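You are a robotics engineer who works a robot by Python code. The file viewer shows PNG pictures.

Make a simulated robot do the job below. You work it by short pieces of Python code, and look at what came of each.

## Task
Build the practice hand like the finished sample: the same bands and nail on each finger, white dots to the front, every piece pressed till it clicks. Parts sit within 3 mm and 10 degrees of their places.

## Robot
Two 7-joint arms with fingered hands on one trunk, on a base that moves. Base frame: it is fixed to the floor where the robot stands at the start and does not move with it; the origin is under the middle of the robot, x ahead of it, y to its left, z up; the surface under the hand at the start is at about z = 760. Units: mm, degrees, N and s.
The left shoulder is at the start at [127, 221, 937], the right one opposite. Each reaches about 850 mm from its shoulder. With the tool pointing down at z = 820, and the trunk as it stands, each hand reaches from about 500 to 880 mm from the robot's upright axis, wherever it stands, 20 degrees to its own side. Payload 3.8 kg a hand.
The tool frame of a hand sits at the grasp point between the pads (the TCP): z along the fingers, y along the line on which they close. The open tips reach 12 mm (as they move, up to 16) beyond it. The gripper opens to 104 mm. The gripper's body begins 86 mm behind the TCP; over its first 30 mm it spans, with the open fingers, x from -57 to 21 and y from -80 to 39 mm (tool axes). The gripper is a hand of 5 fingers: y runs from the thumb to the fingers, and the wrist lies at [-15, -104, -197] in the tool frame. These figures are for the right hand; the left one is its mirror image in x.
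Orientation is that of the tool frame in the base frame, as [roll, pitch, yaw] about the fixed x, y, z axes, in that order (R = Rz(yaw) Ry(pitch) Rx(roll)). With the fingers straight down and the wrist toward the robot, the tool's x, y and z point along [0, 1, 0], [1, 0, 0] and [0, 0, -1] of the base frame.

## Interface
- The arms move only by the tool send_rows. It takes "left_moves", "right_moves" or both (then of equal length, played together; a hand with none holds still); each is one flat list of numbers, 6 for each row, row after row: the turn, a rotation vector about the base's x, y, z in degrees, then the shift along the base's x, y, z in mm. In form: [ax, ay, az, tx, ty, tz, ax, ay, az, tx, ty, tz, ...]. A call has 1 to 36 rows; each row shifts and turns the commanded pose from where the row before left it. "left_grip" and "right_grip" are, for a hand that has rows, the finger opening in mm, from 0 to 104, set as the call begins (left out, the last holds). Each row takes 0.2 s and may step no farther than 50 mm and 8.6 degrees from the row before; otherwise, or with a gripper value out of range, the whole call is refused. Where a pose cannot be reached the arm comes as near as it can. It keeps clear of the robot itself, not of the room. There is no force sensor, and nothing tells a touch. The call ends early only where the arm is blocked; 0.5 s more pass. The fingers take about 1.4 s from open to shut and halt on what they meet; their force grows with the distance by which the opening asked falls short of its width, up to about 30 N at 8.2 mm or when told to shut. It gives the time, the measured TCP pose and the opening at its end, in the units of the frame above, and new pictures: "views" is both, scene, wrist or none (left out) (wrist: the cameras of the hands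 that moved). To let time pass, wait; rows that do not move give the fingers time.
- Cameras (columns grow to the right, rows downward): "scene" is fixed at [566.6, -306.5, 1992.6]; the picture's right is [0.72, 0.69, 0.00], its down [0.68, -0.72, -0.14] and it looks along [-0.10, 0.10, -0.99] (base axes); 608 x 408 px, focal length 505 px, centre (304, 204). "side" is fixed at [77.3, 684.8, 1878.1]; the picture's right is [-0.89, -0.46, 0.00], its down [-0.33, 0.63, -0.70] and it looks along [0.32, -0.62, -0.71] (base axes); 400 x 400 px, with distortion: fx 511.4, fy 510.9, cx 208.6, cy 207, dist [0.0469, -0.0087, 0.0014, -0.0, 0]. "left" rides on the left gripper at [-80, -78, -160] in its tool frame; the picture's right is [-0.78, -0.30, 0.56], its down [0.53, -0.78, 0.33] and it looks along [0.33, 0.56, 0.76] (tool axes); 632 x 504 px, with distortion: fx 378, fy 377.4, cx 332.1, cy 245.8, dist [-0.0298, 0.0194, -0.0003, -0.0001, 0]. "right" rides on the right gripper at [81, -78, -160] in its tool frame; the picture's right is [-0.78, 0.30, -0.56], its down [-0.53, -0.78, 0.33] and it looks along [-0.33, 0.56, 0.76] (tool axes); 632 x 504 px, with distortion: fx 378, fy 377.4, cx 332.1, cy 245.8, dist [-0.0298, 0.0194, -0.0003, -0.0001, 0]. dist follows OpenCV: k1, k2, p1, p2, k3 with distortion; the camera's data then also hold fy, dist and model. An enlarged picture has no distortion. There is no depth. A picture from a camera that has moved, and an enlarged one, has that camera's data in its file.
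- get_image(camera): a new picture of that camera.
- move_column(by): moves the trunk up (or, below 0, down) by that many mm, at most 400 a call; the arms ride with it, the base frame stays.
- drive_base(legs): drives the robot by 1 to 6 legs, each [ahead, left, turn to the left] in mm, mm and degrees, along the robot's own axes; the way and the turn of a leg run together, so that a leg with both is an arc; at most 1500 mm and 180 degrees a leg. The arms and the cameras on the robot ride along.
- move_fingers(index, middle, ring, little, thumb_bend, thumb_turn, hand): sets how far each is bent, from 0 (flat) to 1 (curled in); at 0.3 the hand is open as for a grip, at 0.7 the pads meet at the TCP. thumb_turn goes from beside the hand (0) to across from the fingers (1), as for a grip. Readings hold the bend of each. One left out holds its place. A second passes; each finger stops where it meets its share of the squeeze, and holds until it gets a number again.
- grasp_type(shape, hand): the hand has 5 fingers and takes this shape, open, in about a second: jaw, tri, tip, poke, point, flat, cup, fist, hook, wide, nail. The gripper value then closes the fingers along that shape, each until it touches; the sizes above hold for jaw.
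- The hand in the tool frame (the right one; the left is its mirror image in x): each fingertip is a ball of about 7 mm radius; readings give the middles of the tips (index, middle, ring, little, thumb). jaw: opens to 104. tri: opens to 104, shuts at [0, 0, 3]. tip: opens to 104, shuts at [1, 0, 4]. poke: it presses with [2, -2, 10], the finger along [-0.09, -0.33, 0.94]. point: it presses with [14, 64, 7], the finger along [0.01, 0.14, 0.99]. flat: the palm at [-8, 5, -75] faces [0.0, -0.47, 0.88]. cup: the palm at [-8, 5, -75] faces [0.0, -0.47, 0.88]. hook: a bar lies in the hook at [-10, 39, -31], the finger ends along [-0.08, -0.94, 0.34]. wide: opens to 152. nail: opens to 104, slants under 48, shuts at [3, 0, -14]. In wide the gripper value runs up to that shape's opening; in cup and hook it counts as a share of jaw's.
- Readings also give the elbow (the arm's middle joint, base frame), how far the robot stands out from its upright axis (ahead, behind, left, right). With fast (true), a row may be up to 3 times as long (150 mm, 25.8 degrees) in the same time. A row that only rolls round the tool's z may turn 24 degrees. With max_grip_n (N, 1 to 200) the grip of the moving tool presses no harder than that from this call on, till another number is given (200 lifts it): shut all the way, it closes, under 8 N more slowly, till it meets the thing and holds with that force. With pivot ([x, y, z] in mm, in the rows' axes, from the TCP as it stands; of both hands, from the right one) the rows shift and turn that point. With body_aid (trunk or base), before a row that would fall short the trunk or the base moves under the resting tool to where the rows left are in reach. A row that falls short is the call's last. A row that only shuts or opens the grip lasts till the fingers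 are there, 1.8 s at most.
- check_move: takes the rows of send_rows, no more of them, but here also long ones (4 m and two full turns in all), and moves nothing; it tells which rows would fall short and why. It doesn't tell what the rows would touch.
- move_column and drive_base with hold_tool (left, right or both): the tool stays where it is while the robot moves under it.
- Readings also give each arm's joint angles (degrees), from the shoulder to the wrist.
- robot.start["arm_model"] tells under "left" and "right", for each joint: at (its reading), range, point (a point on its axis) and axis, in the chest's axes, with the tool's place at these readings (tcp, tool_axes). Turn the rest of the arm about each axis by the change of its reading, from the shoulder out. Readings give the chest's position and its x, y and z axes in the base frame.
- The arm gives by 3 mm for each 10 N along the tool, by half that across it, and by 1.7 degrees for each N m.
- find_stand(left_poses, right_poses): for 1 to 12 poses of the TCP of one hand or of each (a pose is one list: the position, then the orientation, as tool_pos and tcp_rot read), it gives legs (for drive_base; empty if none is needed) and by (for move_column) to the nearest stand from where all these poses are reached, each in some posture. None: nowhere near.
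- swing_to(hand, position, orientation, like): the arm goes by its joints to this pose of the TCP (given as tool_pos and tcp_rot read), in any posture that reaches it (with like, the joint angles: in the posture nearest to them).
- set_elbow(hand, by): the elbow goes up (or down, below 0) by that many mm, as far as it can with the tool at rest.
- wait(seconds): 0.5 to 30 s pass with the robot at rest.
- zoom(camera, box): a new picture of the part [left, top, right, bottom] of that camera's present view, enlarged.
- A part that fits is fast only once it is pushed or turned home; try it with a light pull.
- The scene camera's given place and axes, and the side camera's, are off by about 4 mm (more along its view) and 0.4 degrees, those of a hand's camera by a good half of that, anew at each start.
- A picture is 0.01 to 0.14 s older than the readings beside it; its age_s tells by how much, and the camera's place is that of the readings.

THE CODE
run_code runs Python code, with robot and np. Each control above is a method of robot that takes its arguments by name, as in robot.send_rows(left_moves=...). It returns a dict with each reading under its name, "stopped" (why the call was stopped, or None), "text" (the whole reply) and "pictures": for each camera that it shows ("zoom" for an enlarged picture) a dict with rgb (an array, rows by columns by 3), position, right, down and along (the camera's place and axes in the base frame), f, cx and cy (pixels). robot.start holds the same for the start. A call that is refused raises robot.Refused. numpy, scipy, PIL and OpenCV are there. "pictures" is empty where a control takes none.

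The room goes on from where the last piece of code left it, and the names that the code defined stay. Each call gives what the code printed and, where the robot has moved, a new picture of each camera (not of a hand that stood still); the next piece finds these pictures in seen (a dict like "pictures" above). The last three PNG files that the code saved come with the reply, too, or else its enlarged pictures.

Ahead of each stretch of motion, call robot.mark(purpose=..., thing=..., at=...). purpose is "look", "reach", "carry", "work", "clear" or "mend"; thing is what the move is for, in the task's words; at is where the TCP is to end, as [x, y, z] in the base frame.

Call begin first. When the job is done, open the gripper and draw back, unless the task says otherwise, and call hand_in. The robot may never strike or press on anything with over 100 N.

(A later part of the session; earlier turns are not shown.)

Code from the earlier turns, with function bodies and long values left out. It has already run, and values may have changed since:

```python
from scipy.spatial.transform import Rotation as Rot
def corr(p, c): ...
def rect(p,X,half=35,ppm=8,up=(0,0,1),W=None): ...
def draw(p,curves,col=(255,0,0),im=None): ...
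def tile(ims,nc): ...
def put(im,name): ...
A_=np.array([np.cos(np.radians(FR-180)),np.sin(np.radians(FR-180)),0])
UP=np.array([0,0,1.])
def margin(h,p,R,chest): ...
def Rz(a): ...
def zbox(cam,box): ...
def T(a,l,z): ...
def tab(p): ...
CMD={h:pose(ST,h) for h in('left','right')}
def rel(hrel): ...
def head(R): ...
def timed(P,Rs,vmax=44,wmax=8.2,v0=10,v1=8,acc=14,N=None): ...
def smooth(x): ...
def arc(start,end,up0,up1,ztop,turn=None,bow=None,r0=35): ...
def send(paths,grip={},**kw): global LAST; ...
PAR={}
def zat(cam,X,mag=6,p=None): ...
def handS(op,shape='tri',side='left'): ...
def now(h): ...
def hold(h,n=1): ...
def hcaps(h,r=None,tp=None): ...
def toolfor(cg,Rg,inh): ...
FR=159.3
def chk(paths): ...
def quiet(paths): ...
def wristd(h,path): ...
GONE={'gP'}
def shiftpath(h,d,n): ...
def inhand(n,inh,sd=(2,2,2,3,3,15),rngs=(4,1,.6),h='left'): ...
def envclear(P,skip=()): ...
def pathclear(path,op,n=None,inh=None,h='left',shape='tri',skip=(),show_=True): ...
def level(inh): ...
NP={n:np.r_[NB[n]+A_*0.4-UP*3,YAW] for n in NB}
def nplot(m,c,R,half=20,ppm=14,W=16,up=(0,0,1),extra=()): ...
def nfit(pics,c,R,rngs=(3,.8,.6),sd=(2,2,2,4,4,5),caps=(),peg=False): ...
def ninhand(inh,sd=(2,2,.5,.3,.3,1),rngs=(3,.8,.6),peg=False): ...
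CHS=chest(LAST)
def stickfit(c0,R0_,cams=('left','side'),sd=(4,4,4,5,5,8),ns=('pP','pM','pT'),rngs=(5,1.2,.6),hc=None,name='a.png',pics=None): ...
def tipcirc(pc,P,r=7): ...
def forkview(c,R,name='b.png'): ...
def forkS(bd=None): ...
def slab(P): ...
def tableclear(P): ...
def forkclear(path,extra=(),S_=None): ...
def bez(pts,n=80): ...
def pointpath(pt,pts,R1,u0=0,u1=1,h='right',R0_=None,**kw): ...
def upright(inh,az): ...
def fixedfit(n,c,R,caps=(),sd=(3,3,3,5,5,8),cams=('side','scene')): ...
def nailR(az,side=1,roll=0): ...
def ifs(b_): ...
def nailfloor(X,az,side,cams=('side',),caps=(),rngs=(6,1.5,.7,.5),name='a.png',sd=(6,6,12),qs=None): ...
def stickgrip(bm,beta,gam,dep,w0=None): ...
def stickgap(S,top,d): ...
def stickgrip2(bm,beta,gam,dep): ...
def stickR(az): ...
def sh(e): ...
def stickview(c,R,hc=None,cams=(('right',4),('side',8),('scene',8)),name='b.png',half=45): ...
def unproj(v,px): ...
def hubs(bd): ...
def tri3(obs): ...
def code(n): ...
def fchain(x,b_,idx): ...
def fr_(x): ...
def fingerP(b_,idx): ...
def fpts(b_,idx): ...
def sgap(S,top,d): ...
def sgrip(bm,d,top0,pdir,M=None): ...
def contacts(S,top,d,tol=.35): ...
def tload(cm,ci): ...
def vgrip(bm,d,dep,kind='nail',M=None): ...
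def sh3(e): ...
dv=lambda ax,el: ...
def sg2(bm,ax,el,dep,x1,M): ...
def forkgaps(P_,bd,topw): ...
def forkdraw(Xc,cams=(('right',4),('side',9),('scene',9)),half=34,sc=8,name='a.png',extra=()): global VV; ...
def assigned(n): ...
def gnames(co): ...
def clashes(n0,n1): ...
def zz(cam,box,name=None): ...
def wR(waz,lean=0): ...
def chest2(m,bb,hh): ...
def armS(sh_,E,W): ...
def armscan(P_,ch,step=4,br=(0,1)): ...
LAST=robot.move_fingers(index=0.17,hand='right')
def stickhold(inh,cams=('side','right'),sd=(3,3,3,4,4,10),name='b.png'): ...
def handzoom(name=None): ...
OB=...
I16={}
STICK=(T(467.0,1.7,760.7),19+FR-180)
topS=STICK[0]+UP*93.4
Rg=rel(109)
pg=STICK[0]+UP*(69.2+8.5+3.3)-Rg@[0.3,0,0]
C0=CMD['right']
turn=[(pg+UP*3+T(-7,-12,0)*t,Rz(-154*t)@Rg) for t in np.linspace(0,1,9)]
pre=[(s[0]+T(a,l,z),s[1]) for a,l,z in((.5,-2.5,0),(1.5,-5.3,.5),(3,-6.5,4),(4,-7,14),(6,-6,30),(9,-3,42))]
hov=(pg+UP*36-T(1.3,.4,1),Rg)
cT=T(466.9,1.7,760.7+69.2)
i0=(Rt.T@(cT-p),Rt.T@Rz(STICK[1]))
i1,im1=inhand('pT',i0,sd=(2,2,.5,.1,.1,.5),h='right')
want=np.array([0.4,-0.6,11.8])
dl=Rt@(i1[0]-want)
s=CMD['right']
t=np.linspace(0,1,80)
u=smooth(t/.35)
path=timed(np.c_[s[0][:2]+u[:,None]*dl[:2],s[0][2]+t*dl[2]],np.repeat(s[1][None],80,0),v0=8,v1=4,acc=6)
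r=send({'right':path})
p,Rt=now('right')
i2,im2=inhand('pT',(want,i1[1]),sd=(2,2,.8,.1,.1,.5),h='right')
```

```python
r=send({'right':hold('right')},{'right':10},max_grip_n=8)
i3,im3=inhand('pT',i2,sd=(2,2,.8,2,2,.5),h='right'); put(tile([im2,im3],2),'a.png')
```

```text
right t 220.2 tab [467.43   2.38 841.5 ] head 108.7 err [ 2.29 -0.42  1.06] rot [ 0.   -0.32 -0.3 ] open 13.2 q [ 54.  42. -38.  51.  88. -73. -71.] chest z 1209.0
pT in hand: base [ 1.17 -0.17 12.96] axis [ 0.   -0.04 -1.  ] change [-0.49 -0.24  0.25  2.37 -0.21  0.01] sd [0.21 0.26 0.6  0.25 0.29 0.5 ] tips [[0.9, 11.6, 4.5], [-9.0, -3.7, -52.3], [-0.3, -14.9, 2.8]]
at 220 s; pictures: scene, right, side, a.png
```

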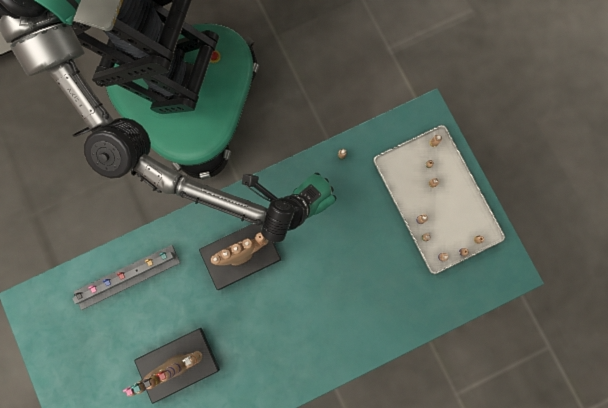

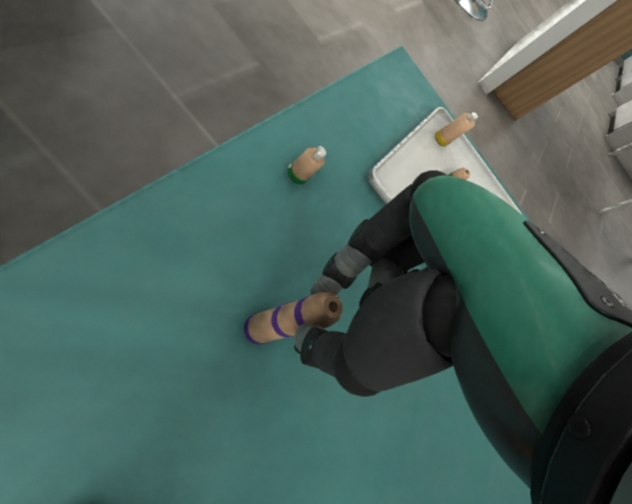

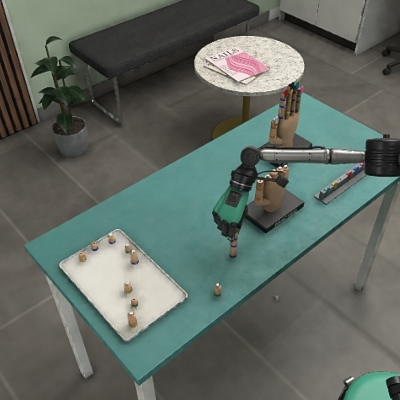

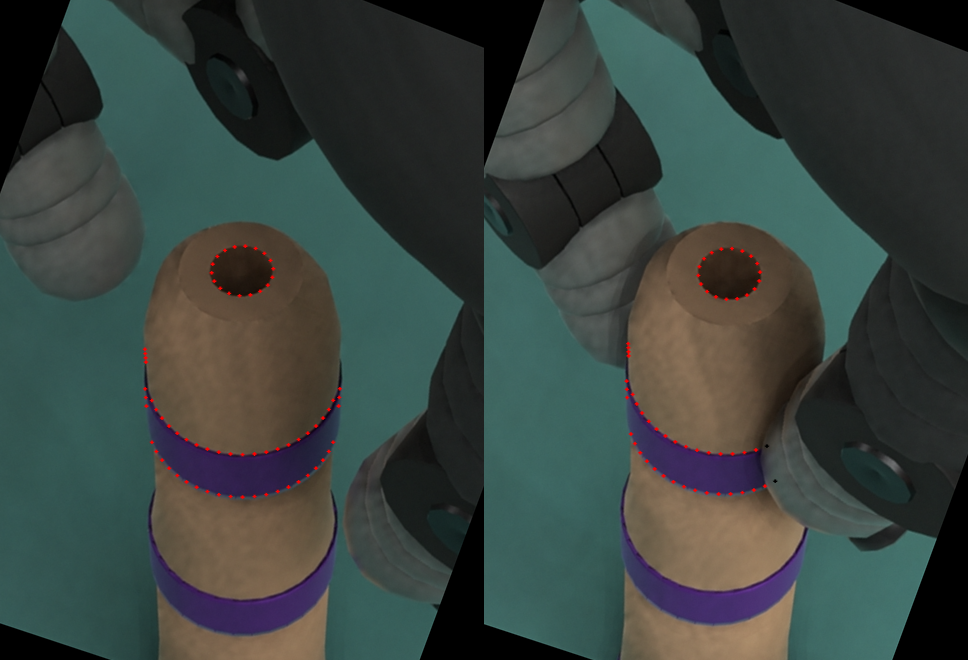

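```python
s=CMD['right']; steps=np.array([5,10,14,17,18,18,18,17,15,12,7,3.]); ang=np.cumsum(steps)*154/steps.sum()
path=[(s[0]+UP*2,s[1]),(s[0]+UP*5,s[1])]+[(s[0]+UP*5,Rz(-a)@s[1]) for a in ang]
assert chk({'right':path})
robot.mark(purpose='carry',thing='purple finger (turn its nail bed toward the robot)',at=[float(x) for x in s[0]])
r=send({'right':path})
i4,im4=inhand('pT',i3,sd=(2,2,1.5,3,3,8),h='right'); put(tile([im3,im4],2),'a.png')
p,Rt=now('right'); Rk=Rt@i4[1]; cS,RSk=stickfit(p+Rt@i4[0]-Rk@UP*69.2,Rk,cams=('side','scene'),sd=(3,3,2,3,3,10),hc=hcaps('right',tp=(p,Rt)),name='b.png')
print('by hand cam: foot',tab(p+Rt@i4[0]-Rk@UP*69.2),'axis',tab(Rk@UP*57.3))
```

```text
right t 223.6 tab [465.98   3.11 846.3 ] head -45.1 err [0.84 0.31 0.86] rot [ 0.21 -0.07 -0.1 ] open 13.2 q [  53.   24.  -38.   61.    6. -105.  104.] chest z 1207.6
pT in hand: base [ 1.35  0.29 12.8 ] axis [ 0.01 -0.06 -1.  ] change [-0.18  0.47  0.14  0.91 -0.21  1.76] sd [0.33 0.35 0.91 0.3  0.35 7.71] tips [[0.9, 11.6, 4.5], [-7.7, -1.8, -59.8], [-0.3, -14.9, 2.8]]
stick foot [470.73   1.08 764.77] axis [-2.6   2.31 57.19] dot rel -135.7 sd [0.11 1.32 1.78 0.17 0.13 6.1 ]
by hand cam: foot [469.82   1.25 764.58] axis [-1.9   2.38 57.22]
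at 224 s; pictures: scene, right, side, a.png, b.png
```

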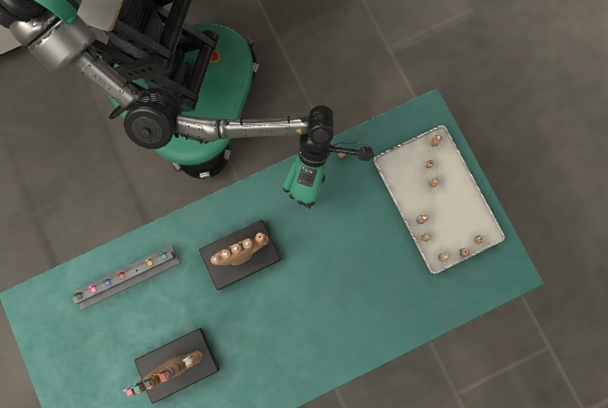

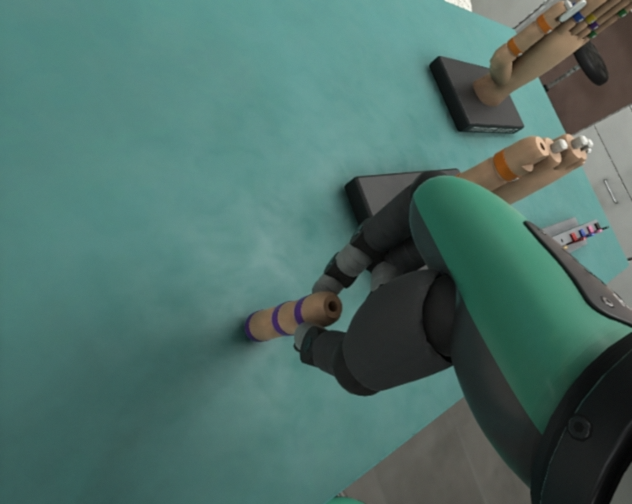

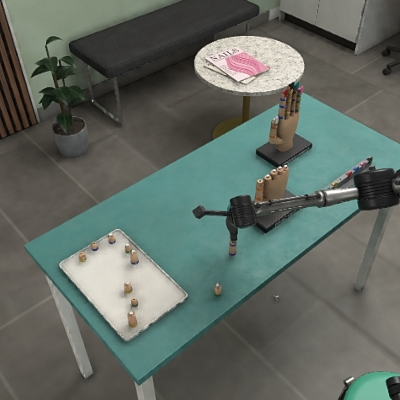

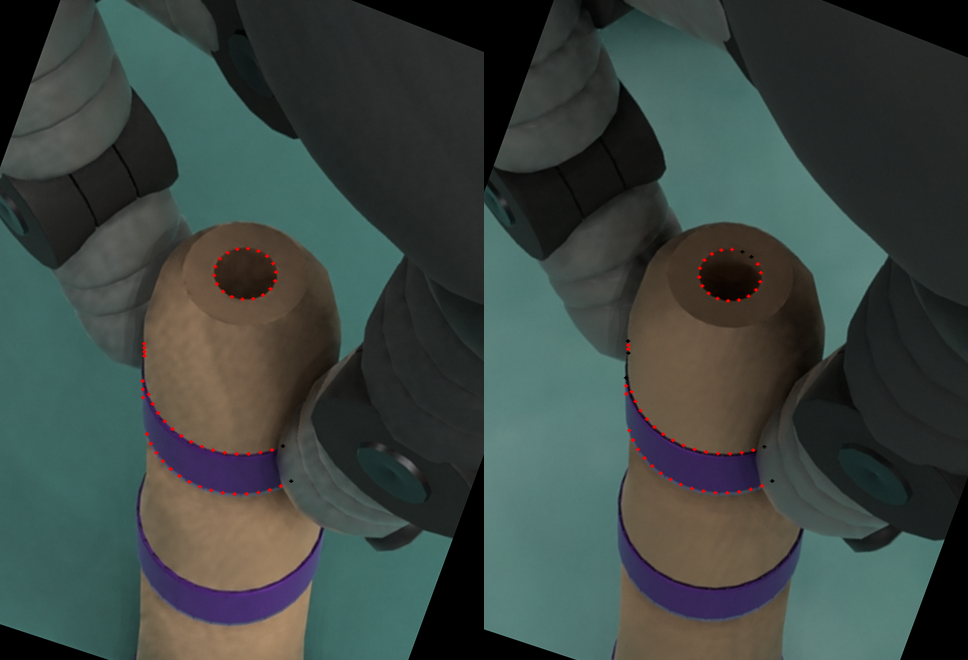

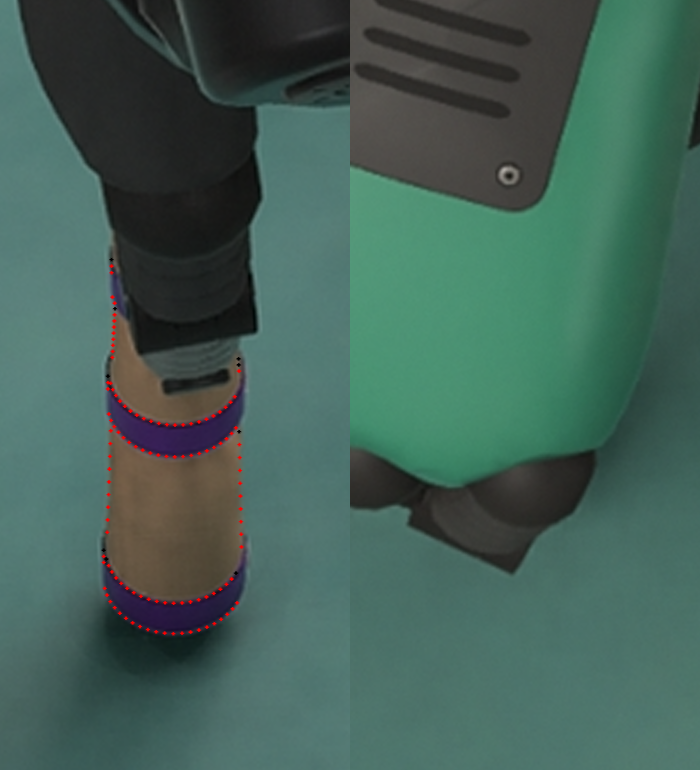

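```python
axs=(RSk@UP+Rk@UP); axs/=np.linalg.norm(axs); Rc=Rot.from_rotvec(np.cross(axs,UP)).as_matrix(); s=CMD['right']; ft=i4[0]-i4[1]@UP*69.2
f0=s[0]+s[1]@ft; R2=Rc@s[1]; f1=f0+T(-3,1.5,-4.5); e=(f1-R2@ft,R2)
path=[(e[0]+UP*2.5,R2),(e[0]+UP*.6,R2),e]; assert chk({'right':path})
r=send({'right':path})
r=send({'right':hold('right')},{'right':30})
p,Rt=now('right'); cS,RSk=stickfit(T(467.5,2.5,760.7),Rz(-135+FR-180),cams=('side',),sd=(3,3,.3,2,2,.1),hc=hcaps('right',tp=(p,Rt)),name='b.png')
i5,im5=inhand('pT',(i4[0],level(i4)[1]),sd=(2,2,1.5,2,2,.1),h='right'); put(im5,'a.png')
```

```text
right t 224.4 tab [466.35   1.86 840.7 ] head -45.1 err [ 0.99  0.91 -0.35] rot [-0.36  0.02 -0.1 ] open 13.2 q [  53.   25.  -38.   61.   10. -104.  104.] chest z 1207.9
right t 226.2 tab [466.41   1.99 840.4 ] head -45.1 err [ 1.05  1.04 -0.65] rot [-0.36  0.02 -0.1 ] open 27.1 q [  53.   25.  -38.   61.   10. -104.  104.] chest z 1207.9
stick foot [467.22   2.08 760.69] axis [-0.09  0.08 57.3 ] dot rel -135.0 sd [0.09 0.27 0.3  0.19 0.14 0.1 ]
pT in hand: base [ 1.06  0.47 13.39] axis [ 0.01 -0.05 -1.  ] change [ 0.3   0.17 -0.59  2.72 -0.61  0.  ] sd [0.27 0.27 0.71 0.27 0.29 0.1 ] tips [[-0.8, 21.7, 5.0], [-9.3, -4.6, -48.9], [-0.4, -23.4, 3.3]]
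at 226 s; pictures: scene, right, side, b.png, a.png
```

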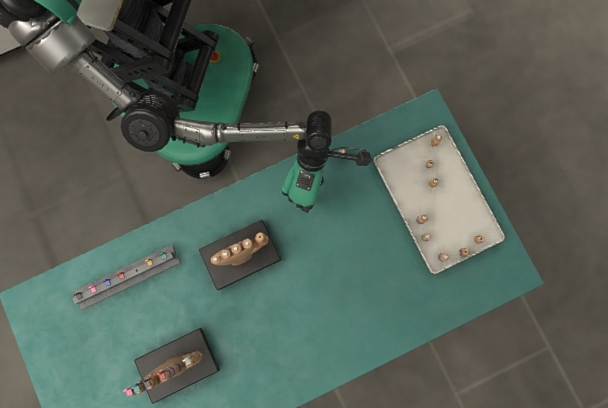

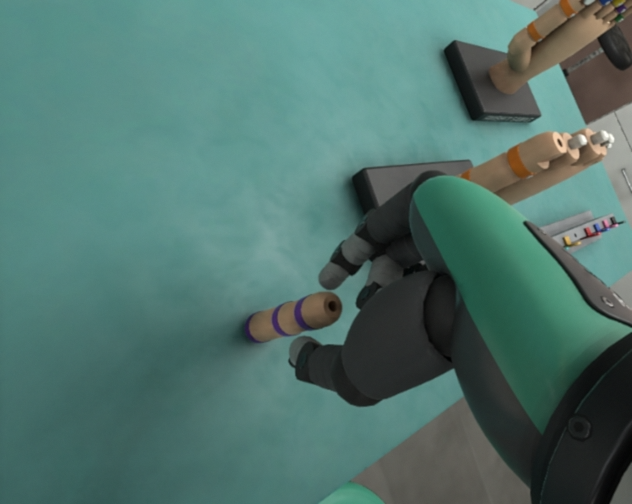

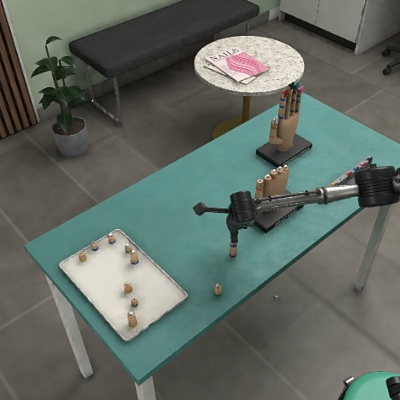

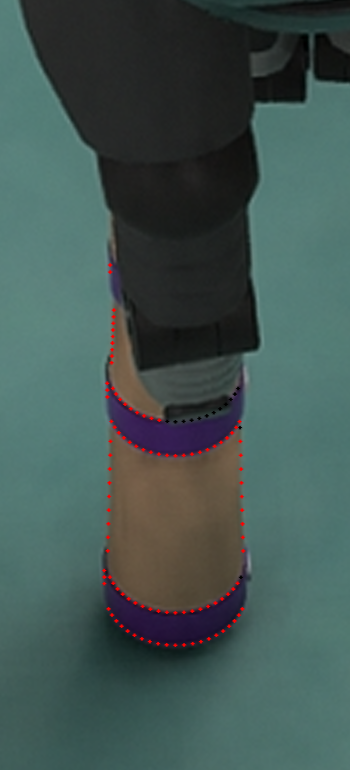

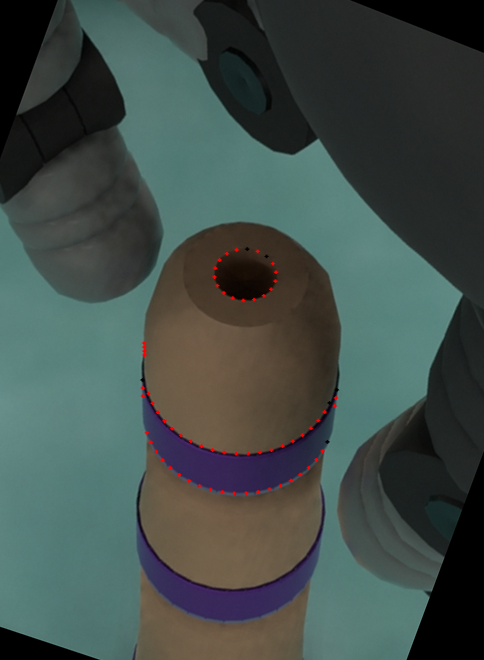

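```python
STICK=(cS.copy(),-135+FR-180)
NH=(np.array([0.4,9.3,17.0]),np.array([[0,-1,0],[-1,0,0],[0,0,-1.]]))   # planned nail pose in the tool
def nailpick(n): return toolfor(NP[n][:3],Rz(NP[n][3]),NH)
pk=nailpick('teal'); print(tab(pk[0]),head(pk[1]),np.linalg.det(NH[1]))
hov=(pk[0]+UP*24-T(.8,0,.8),pk[1])
path=timed(*arc(CMD['right'],hov,30,10,915,bow=-45*A_),v0=10,v1=8)
print([tab(x[0]).round().tolist() for x in path]); S_=np.r_[handS(30,'tip','right'),[(81,-78,-160,22),(-15,-104,-197,42)]]
forkclear(path,S_=S_); print(chk({'right':path+[pk]}),wristd('right',path).round())
```

```text
[ 434.   -370.79  810.82] -0.07419380670017972 1.0
[[465.0, 1.0, 858.0], [461.0, -8.0, 883.0], [443.0, -44.0, 896.0], [427.0, -84.0, 902.0], [415.0, -125.0, 905.0], [406.0, -168.0, 905.0], [403.0, -211.0, 904.0], [405.0, -254.0, 900.0], [412.0, -296.0, 892.0], [422.0, -334.0, 881.0], [430.0, -360.0, 865.0], [433.0, -371.0, 847.0], [433.0, -371.0, 834.0]]
clear [(4, 'stick'), (10, 'stick'), (34, 'stick'), (48, 'oT'), (46, 'oT'), (53, 'palm'), (56, 'palm'), (57, 'palm'), (59, 'palm'), (60, 'rack'), (43, 'rack'), (25, 'rack'), (12, 'rack')]
True [558. 541. 496. 450. 407. 370. 342. 327. 327. 340. 356. 369. 375.]
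at 226 s; pictures: scene, side
```

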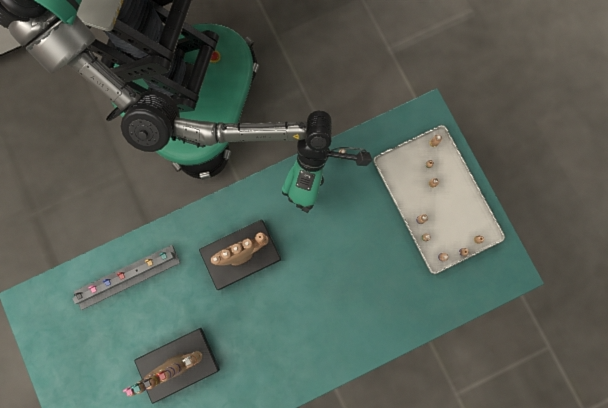

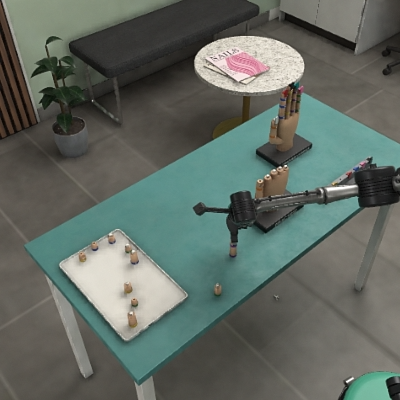

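```python
path=timed(*arc(CMD['right'],hov,42,10,915,bow=-40*A_),v0=8,v1=8)
assert forkclear(path,S_=S_)>3 and chk({'right':path})
robot.mark(purpose='reach',thing='teal nail',at=[float(x) for x in pk[0]])
r=send({'right':path})
p,Rt=now('right'); n0=(Rt.T@(NP['teal'][:3]-p),Rt.T@Rz(NP['teal'][3])); print(n0[0])
n1,im1=ninhand(n0,sd=(2,2,1,.3,.3,1)); put(im1,'a.png')
cS,RSk=stickfit(STICK[0],Rz(STICK[1]),cams=('side','scene'),sd=(2,2,.2,1,1,10),hc=[],name='b.png')
```

```text
clear [(4, 'stick'), (6, 'stick'), (28, 'stick'), (52, 'oT'), (44, 'oT'), (46, 'oT'), (51, 'palm'), (52, 'palm'), (52, 'palm'), (58, 'palm'), (57, 'rack'), (41, 'rack'), (24, 'rack'), (12, 'rack')]
right t 229.7 tab [ 434.01 -371.15  835.  ] head -0.2 err [ 0.81 -0.35  0.98] rot [-0.   -0.1  -0.13] open 27.3 q [-47.  42.  43. 116.  31. -60.  46.] chest z 1210.1
[ 1.36 10.09 41.84]
nail in hand: origin [ 0.16  9.43 44.17] axis [-0.  0. -1.] plate pt [ 0.18  1.39 32.46] change [ 0.67  1.2  -2.33 -0.14 -0.05 -0.68] tips [[-0.8, 21.7, 5.0], [-0.4, -23.4, 3.3]]
stick foot [467.04   2.18 760.79] axis [ 0.1   0.12 57.3 ] dot rel -137.3 sd [0.06 0.06 0.09 0.05 0.06 2.48]
at 230 s; pictures: scene, right, side, a.png, b.png
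```

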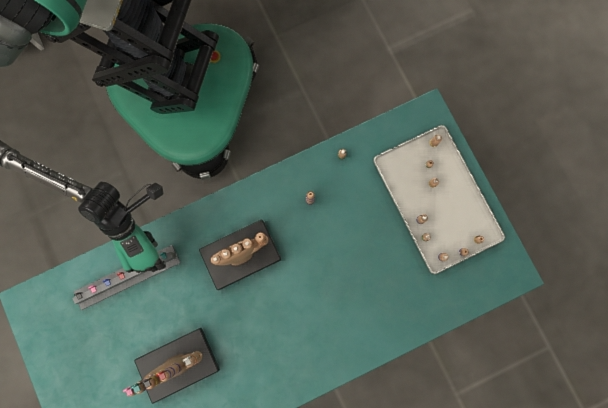

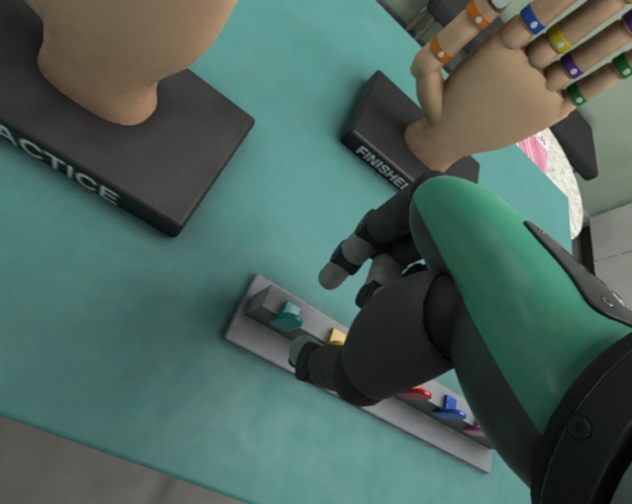

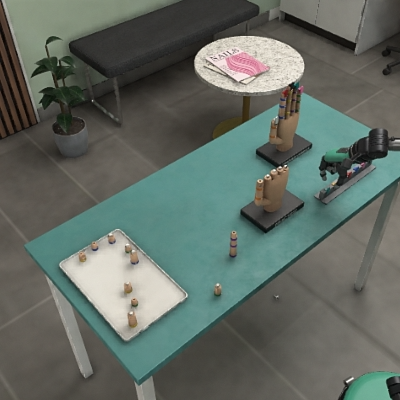

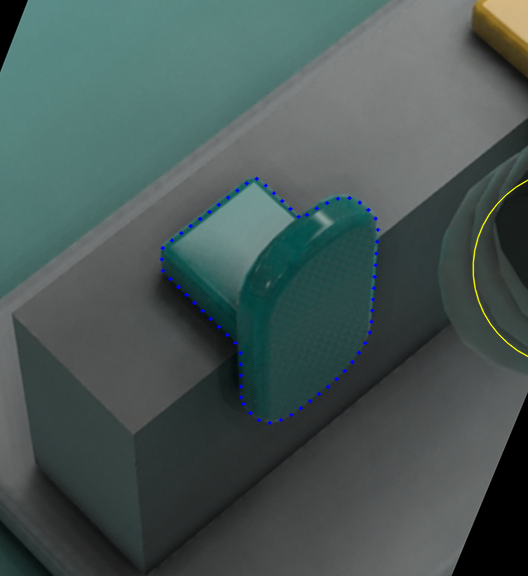

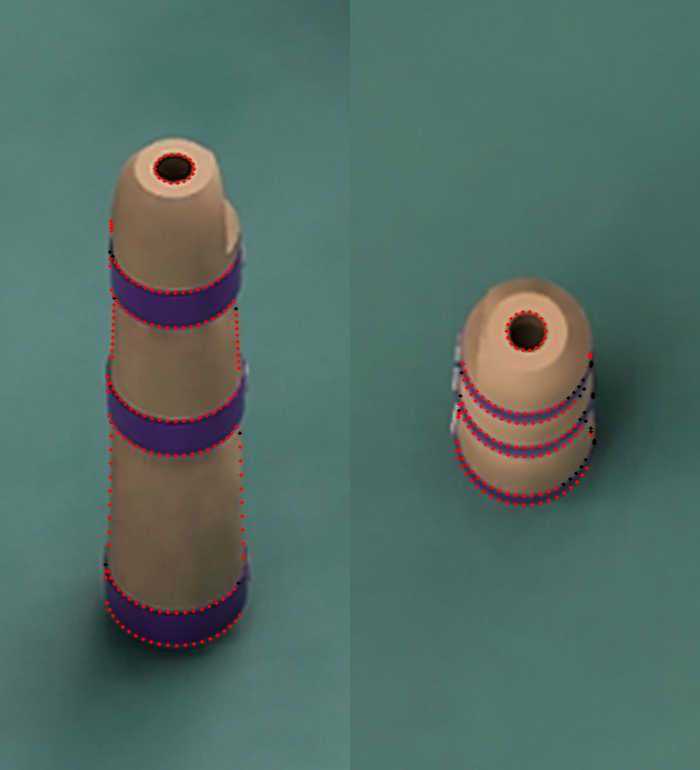

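```python
STICK=(np.r_[cS[:2],760.7],-137+FR-180)
dl=Rt@(n1[0]-np.array([0.4,9.4,17.8])); print(tab(dl)); s=CMD['right']; t=np.linspace(0,1,80); u=smooth(t/.35)
path=timed(np.c_[s[0][:2]+u[:,None]*dl[:2],s[0][2]+t*dl[2]],np.repeat(s[1][None],80,0),v0=8,v1=4,acc=6)
r=send({'right':path},{'right':22})
p,Rt=now('right'); print('by readings',Rt.T@(NP['teal'][:3]-p))
n2,im2=ninhand((np.array([0.4,9.4,17.8]),n1[1]),sd=(2,2,1.5,.3,.3,1)); put(im2,'a.png')
def sidelook(X,half=25,sc=12,mag=14,extra=(),cam='side',name='b.png'):
    p,Rt=now('right'); q=zat(cam,X,mag=mag); v=rect(corr(q,PAR[cam]),X,half,sc); f=np.array(LAST['right_fingertips'])[[0,4]]
    im=np.clip(draw(v,[tipcirc(v,p+Rt@t_,6.8) for t_ in f]+list(extra),(150,150,0)).astype(float)*1.6,0,255).astype(np.uint8); put(im,name); return v
v=sidelook(NP['teal'][:3]+T(-8,0,10),half=30,sc=10)
```

```text
[  0.02  -0.29 -26.37]
right t 230.8 tab [ 434.46 -370.66  808.2 ] head -0.2 err [1.24 0.43 0.55] rot [ 0.1  -0.2  -0.13] open 22.5 q [-45.  41.  39. 114.  28. -57.  47.] chest z 1210.1
by readings [ 1.44  9.59 17.01]
nail in hand: origin [ 0.07  8.9  17.67] axis [-0.  0. -1.] plate pt [0.13 0.88 5.94] change [ 0.5   0.34  0.13  0.05 -0.13 -0.25] tips [[-0.7, 17.7, 4.3], [0.0, -19.3, 3.0]]
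at 231 s; pictures: scene, right, side, a.png, b.png
```

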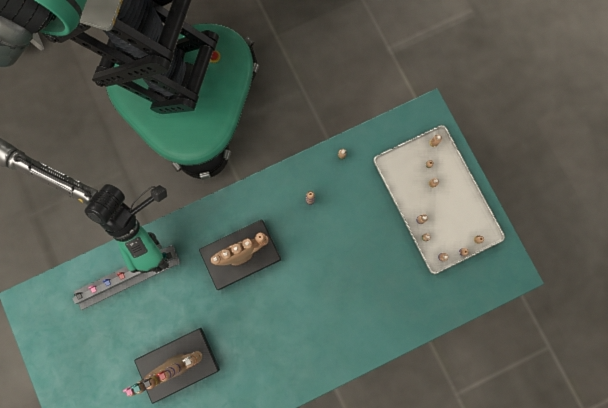

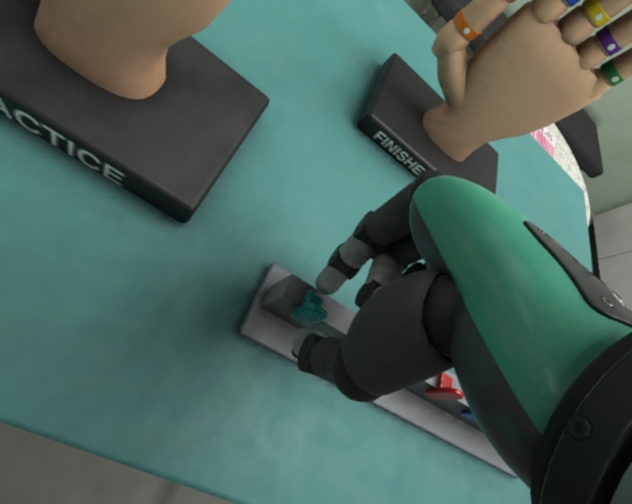

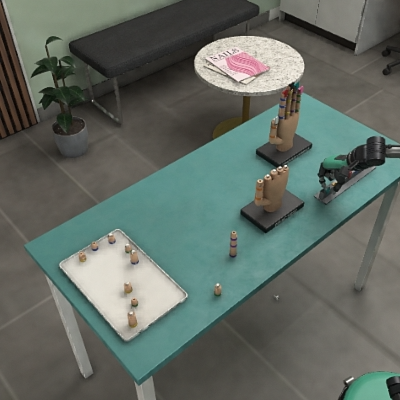

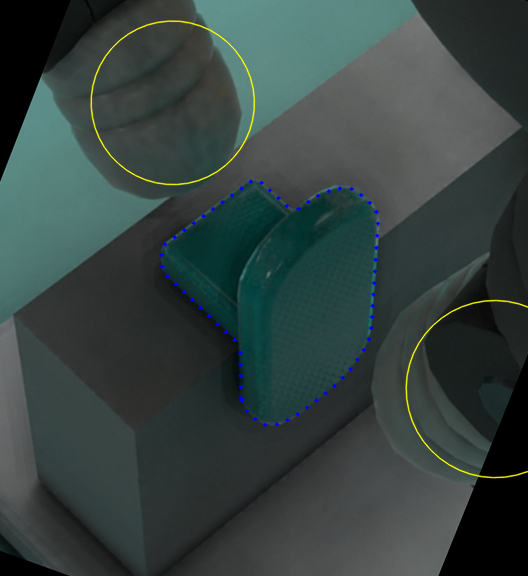

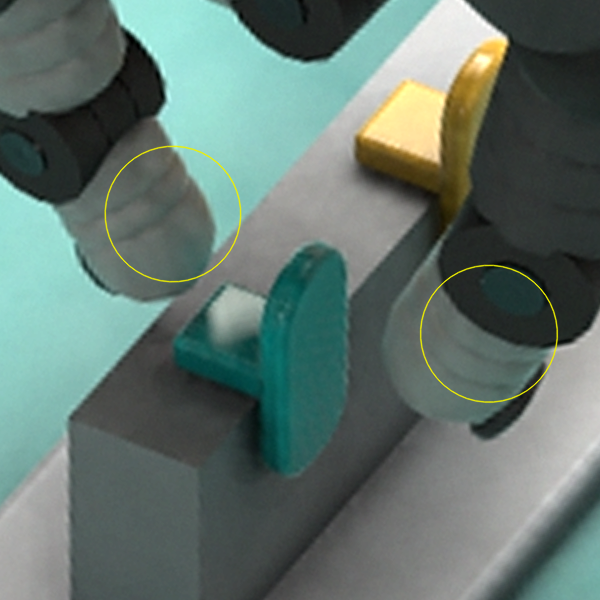

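```python
r=send({'right':shiftpath('right',T(-.5,-.2,-.7),1)})
r=send({'right':hold('right')},{'right':0},max_grip_n=5)
n3,im3=ninhand((np.array([0.3,9.4,17.0]),n2[1]),sd=(2,2,1.5,4,4,4)); put(im3,'a.png')
v=sidelook(NP['teal'][:3]+T(-8,0,10),half=30,sc=10)
```

```text
right t 231.2 tab [ 433.14 -371.69  807.8 ] head -0.2 err [ 0.42 -0.41  0.85] rot [-0.   -0.1  -0.13] open 22.2 q [-45.  41.  39. 114.  28. -56.  47.] chest z 1210.1
right t 232.7 tab [ 433.18 -371.78  808.2 ] head -0.2 err [ 0.45 -0.5   1.25] rot [-0.   -0.2  -0.13] open 11.3 q [-45.  41.  39. 114.  28. -56.  47.] chest z 1210.1
nail in hand: origin [ 0.56 10.33 15.98] axis [ 0.07  0.03 -1.  ] plate pt [1.72 2.64 4.1 ] change [-0.92 -0.28  1.02  3.99 -1.46 -1.96] tips [[1.8, 14.6, 3.0], [-0.3, -5.3, 1.2]]
at 233 s; pictures: scene, right, side, a.png, b.png
```

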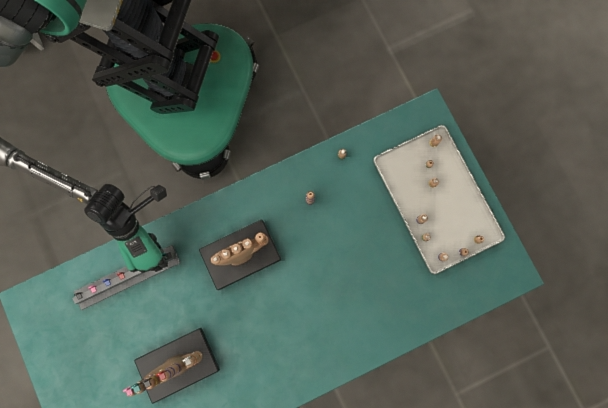

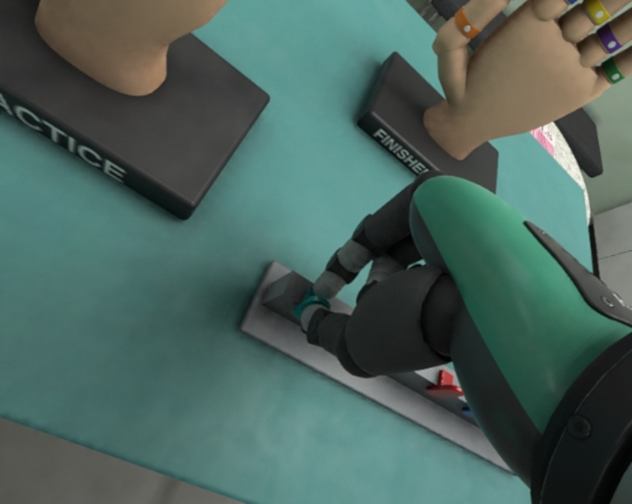

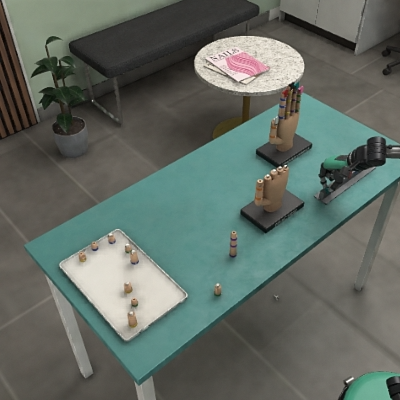

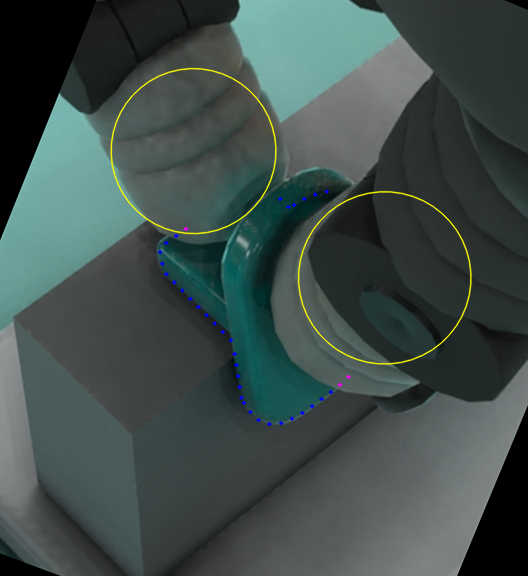

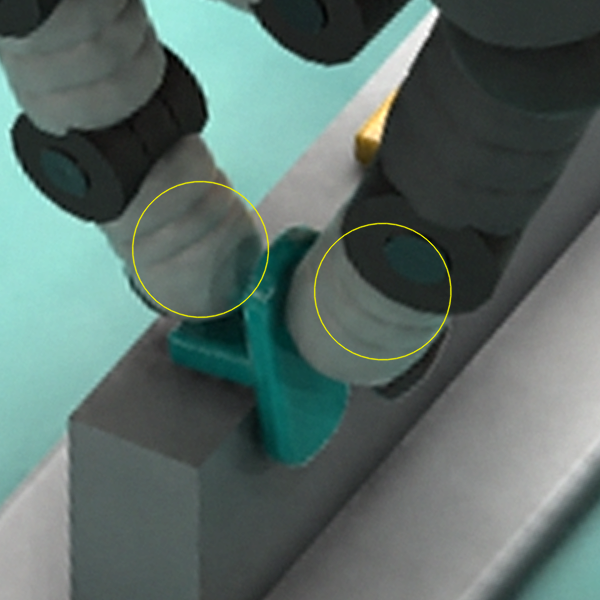

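```python
p,Rt=now('right'); c0,R0n=p+Rt@n3[0],Rt@n3[1]
qs=zat('side',c0+UP*6,mag=16); pcs=corr(qs,PAR['side']); c,R,x,s_,ms=nfit([pcs],NP['teal'][:3],R0n,(3,.8,.6,.5),(1,1,1,8,8,5),hcaps('right',tp=(p+T(1.5,1,-1),Rt)))
print('side fit',tab(c),'axis',tab(R@UP*57.3),x)
put(np.clip(nplot(ms[0],c,R,24,14,22).astype(float)*1.6,0,255).astype(np.uint8),'a.png')
qh=zbox('right',[285,272,345,320]); put(np.clip(qh['rgb'].astype(float)*2.2,0,255).astype(np.uint8),'b.png')
ql=zat('left',c0,mag=8)
if ql is not None: put(ql['rgb'],'c.png')
```

```text
side fit [ 443.27 -370.79  794.22] axis [ 0.67  1.41 57.28] [ 0.03  0.41  0.37 -2.45  0.75  2.72]
at 233 s; pictures: a.png, b.png
```

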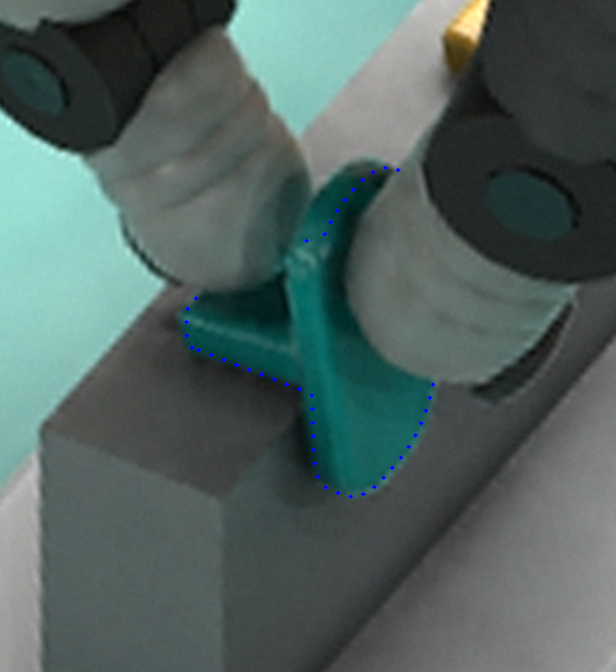

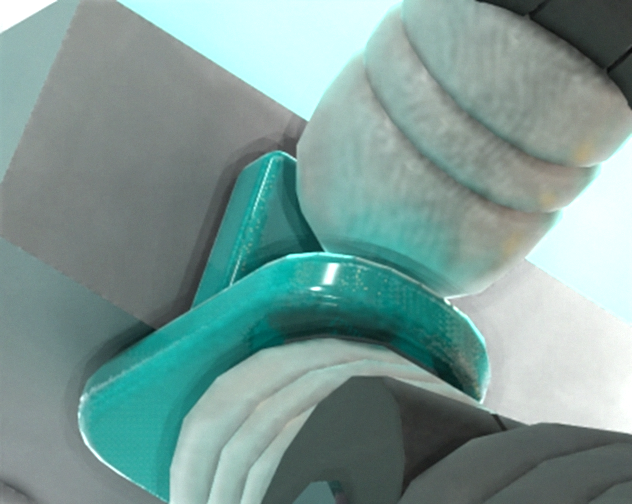

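```python
LAST=robot.wait(seconds=0.5); print(LAST['clock'],LAST['right_opening'],LAST['right_bend'],np.array(LAST['right_fingertips'])[[0,4]].tolist())
qh=zbox('right',[285,272,345,320]); put(np.clip(qh['rgb'].astype(float)*2.2,0,255).astype(np.uint8),'b.png')
v=sidelook(NP['teal'][:3]+T(-8,0,10),half=24,sc=13,mag=16,name='a.png')
```

```text
233.2 6.6 [0.65, 0.97, 0.99, 1.0, 0.71, 1.0] [[0.8, 14.1, 4.0], [0.0, -4.6, 3.1]]
at 233 s; pictures: scene, right, side, b.png, a.png
```

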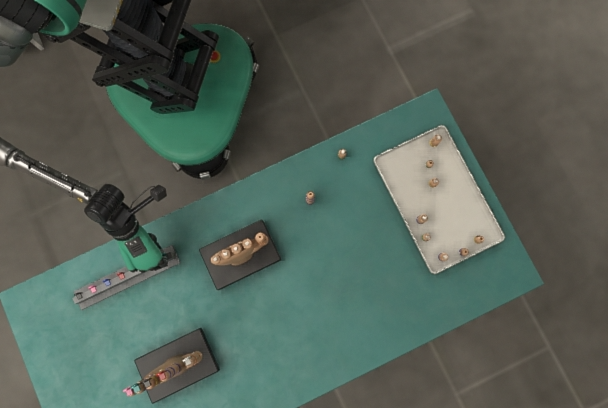

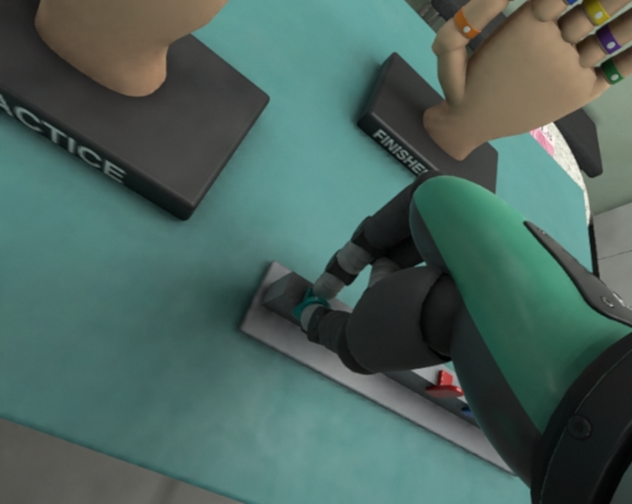

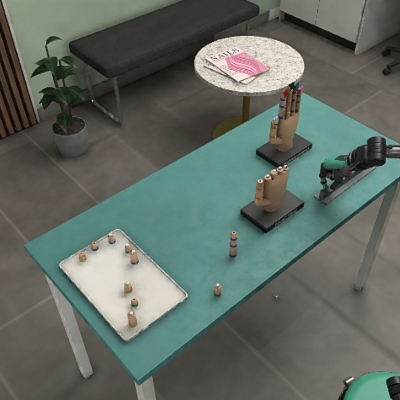

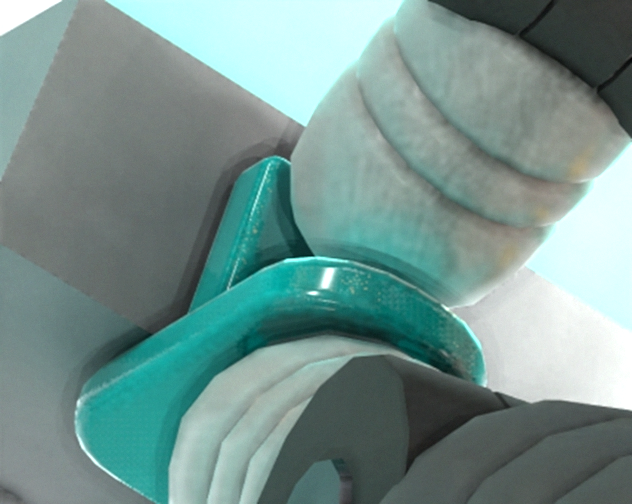

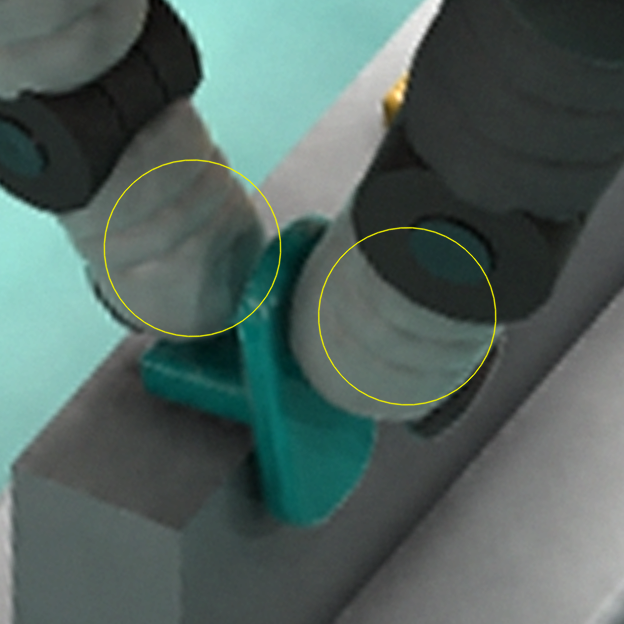

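```python
robot.mark(purpose='carry',thing='teal nail',at=[float(x) for x in STICK[0]+UP*110])
s=CMD['right']; r=send({'right':[(s[0]+UP*2+T(.6,0,0),s[1]),(s[0]+UP*5+T(1,0,0),s[1])]})
n4,im4=ninhand(n3,sd=(2,2,1.5,4,4,4)); put(im4,'b.png')
v=sidelook(NP['teal'][:3]+T(-8,0,15),half=24,sc=13,mag=16,name='a.png'); print(LAST['right_bend'])
```

```text
right t 234.1 tab [ 434.98 -370.03  811.8 ] head -0.2 err [ 1.25  1.25 -0.15] rot [-0.   -0.1  -0.13] open 7.6 q [-45.  41.  40. 114.  29. -57.  47.] chest z 1210.1
nail in hand: origin [ 1.17  9.07 16.74] axis [ 0.07  0.09 -0.99] plate pt [1.98 2.14 4.37] change [ 1.26 -0.61 -0.75  0.57 -3.61  3.34] tips [[0.8, 11.2, 2.8], [0.0, -4.0, 1.5]]
[0.69, 0.99, 1.0, 1.0, 0.71, 1.0]
at 234 s; pictures: scene, right, side, b.png, a.png
```

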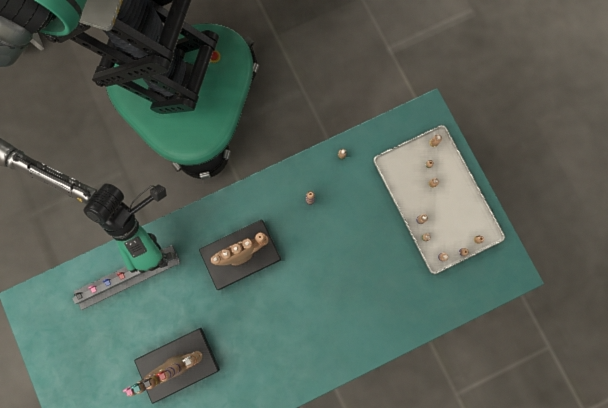

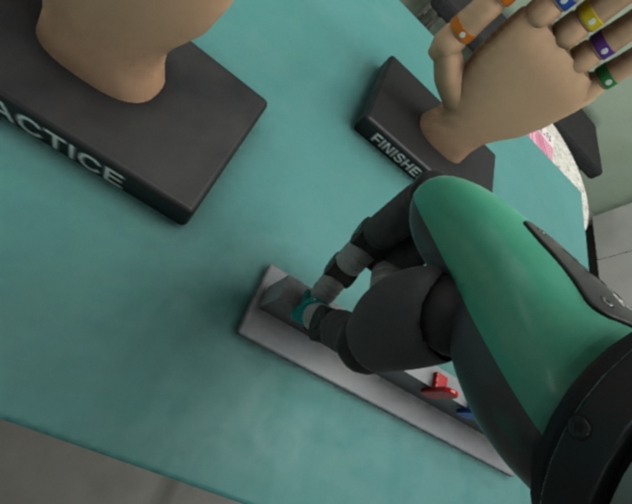

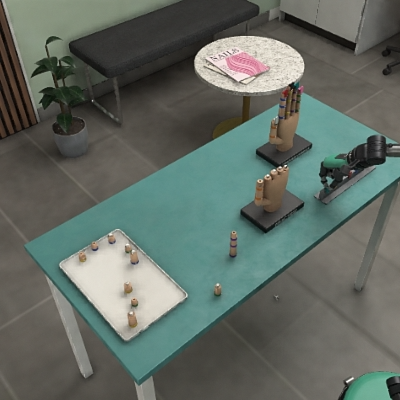

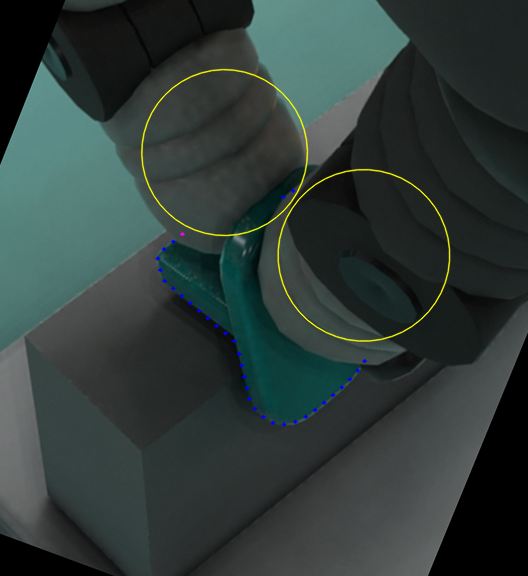

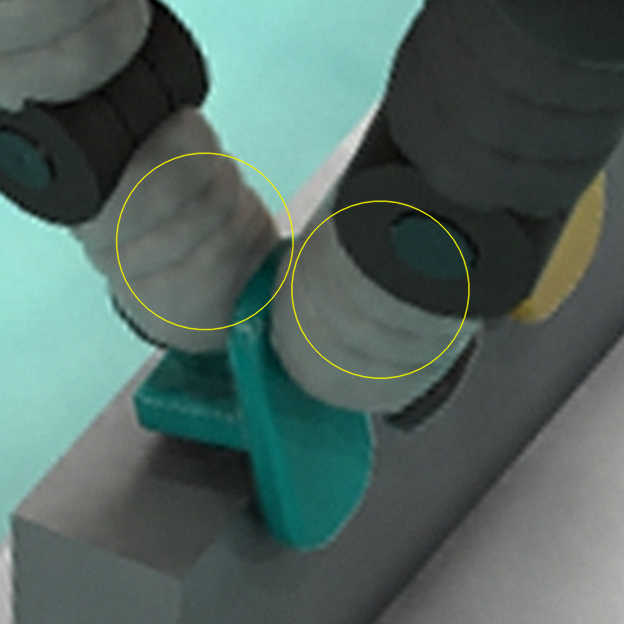

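```python
s=CMD['right']; r=send({'right':[(s[0]+UP*z,s[1]) for z in(3,8,14,18)]}); GONE.add('teal')
n5,im5=ninhand(n4,sd=(2,2,1.5,5,5,5),peg=True); put(im5,'b.png')
v=sidelook(NP['teal'][:3]+T(-8,0,30),half=24,sc=13,mag=16,name='a.png'); print(LAST['right_bend'])
```

```text
right t 235.2 tab [ 434.36 -371.23  831.7 ] head -0.2 err [0.63 0.05 1.75] rot [-0.   -0.2  -0.13] open 7.0 q [-46.  41.  43. 116.  31. -60.  46.] chest z 1210.1
nail in hand: origin [ 1.6  10.89 17.22] axis [-0.01  0.07 -1.  ] plate pt [1.02 3.64 5.02] change [-1.86 -0.44 -0.28 -5.02  1.6   2.52] tips [[0.8, 11.2, 2.8], [0.0, -4.0, 1.5]]
[0.68, 0.99, 1.0, 1.0, 0.7, 1.0]
at 235 s; pictures: scene, right, side, b.png, a.png
```

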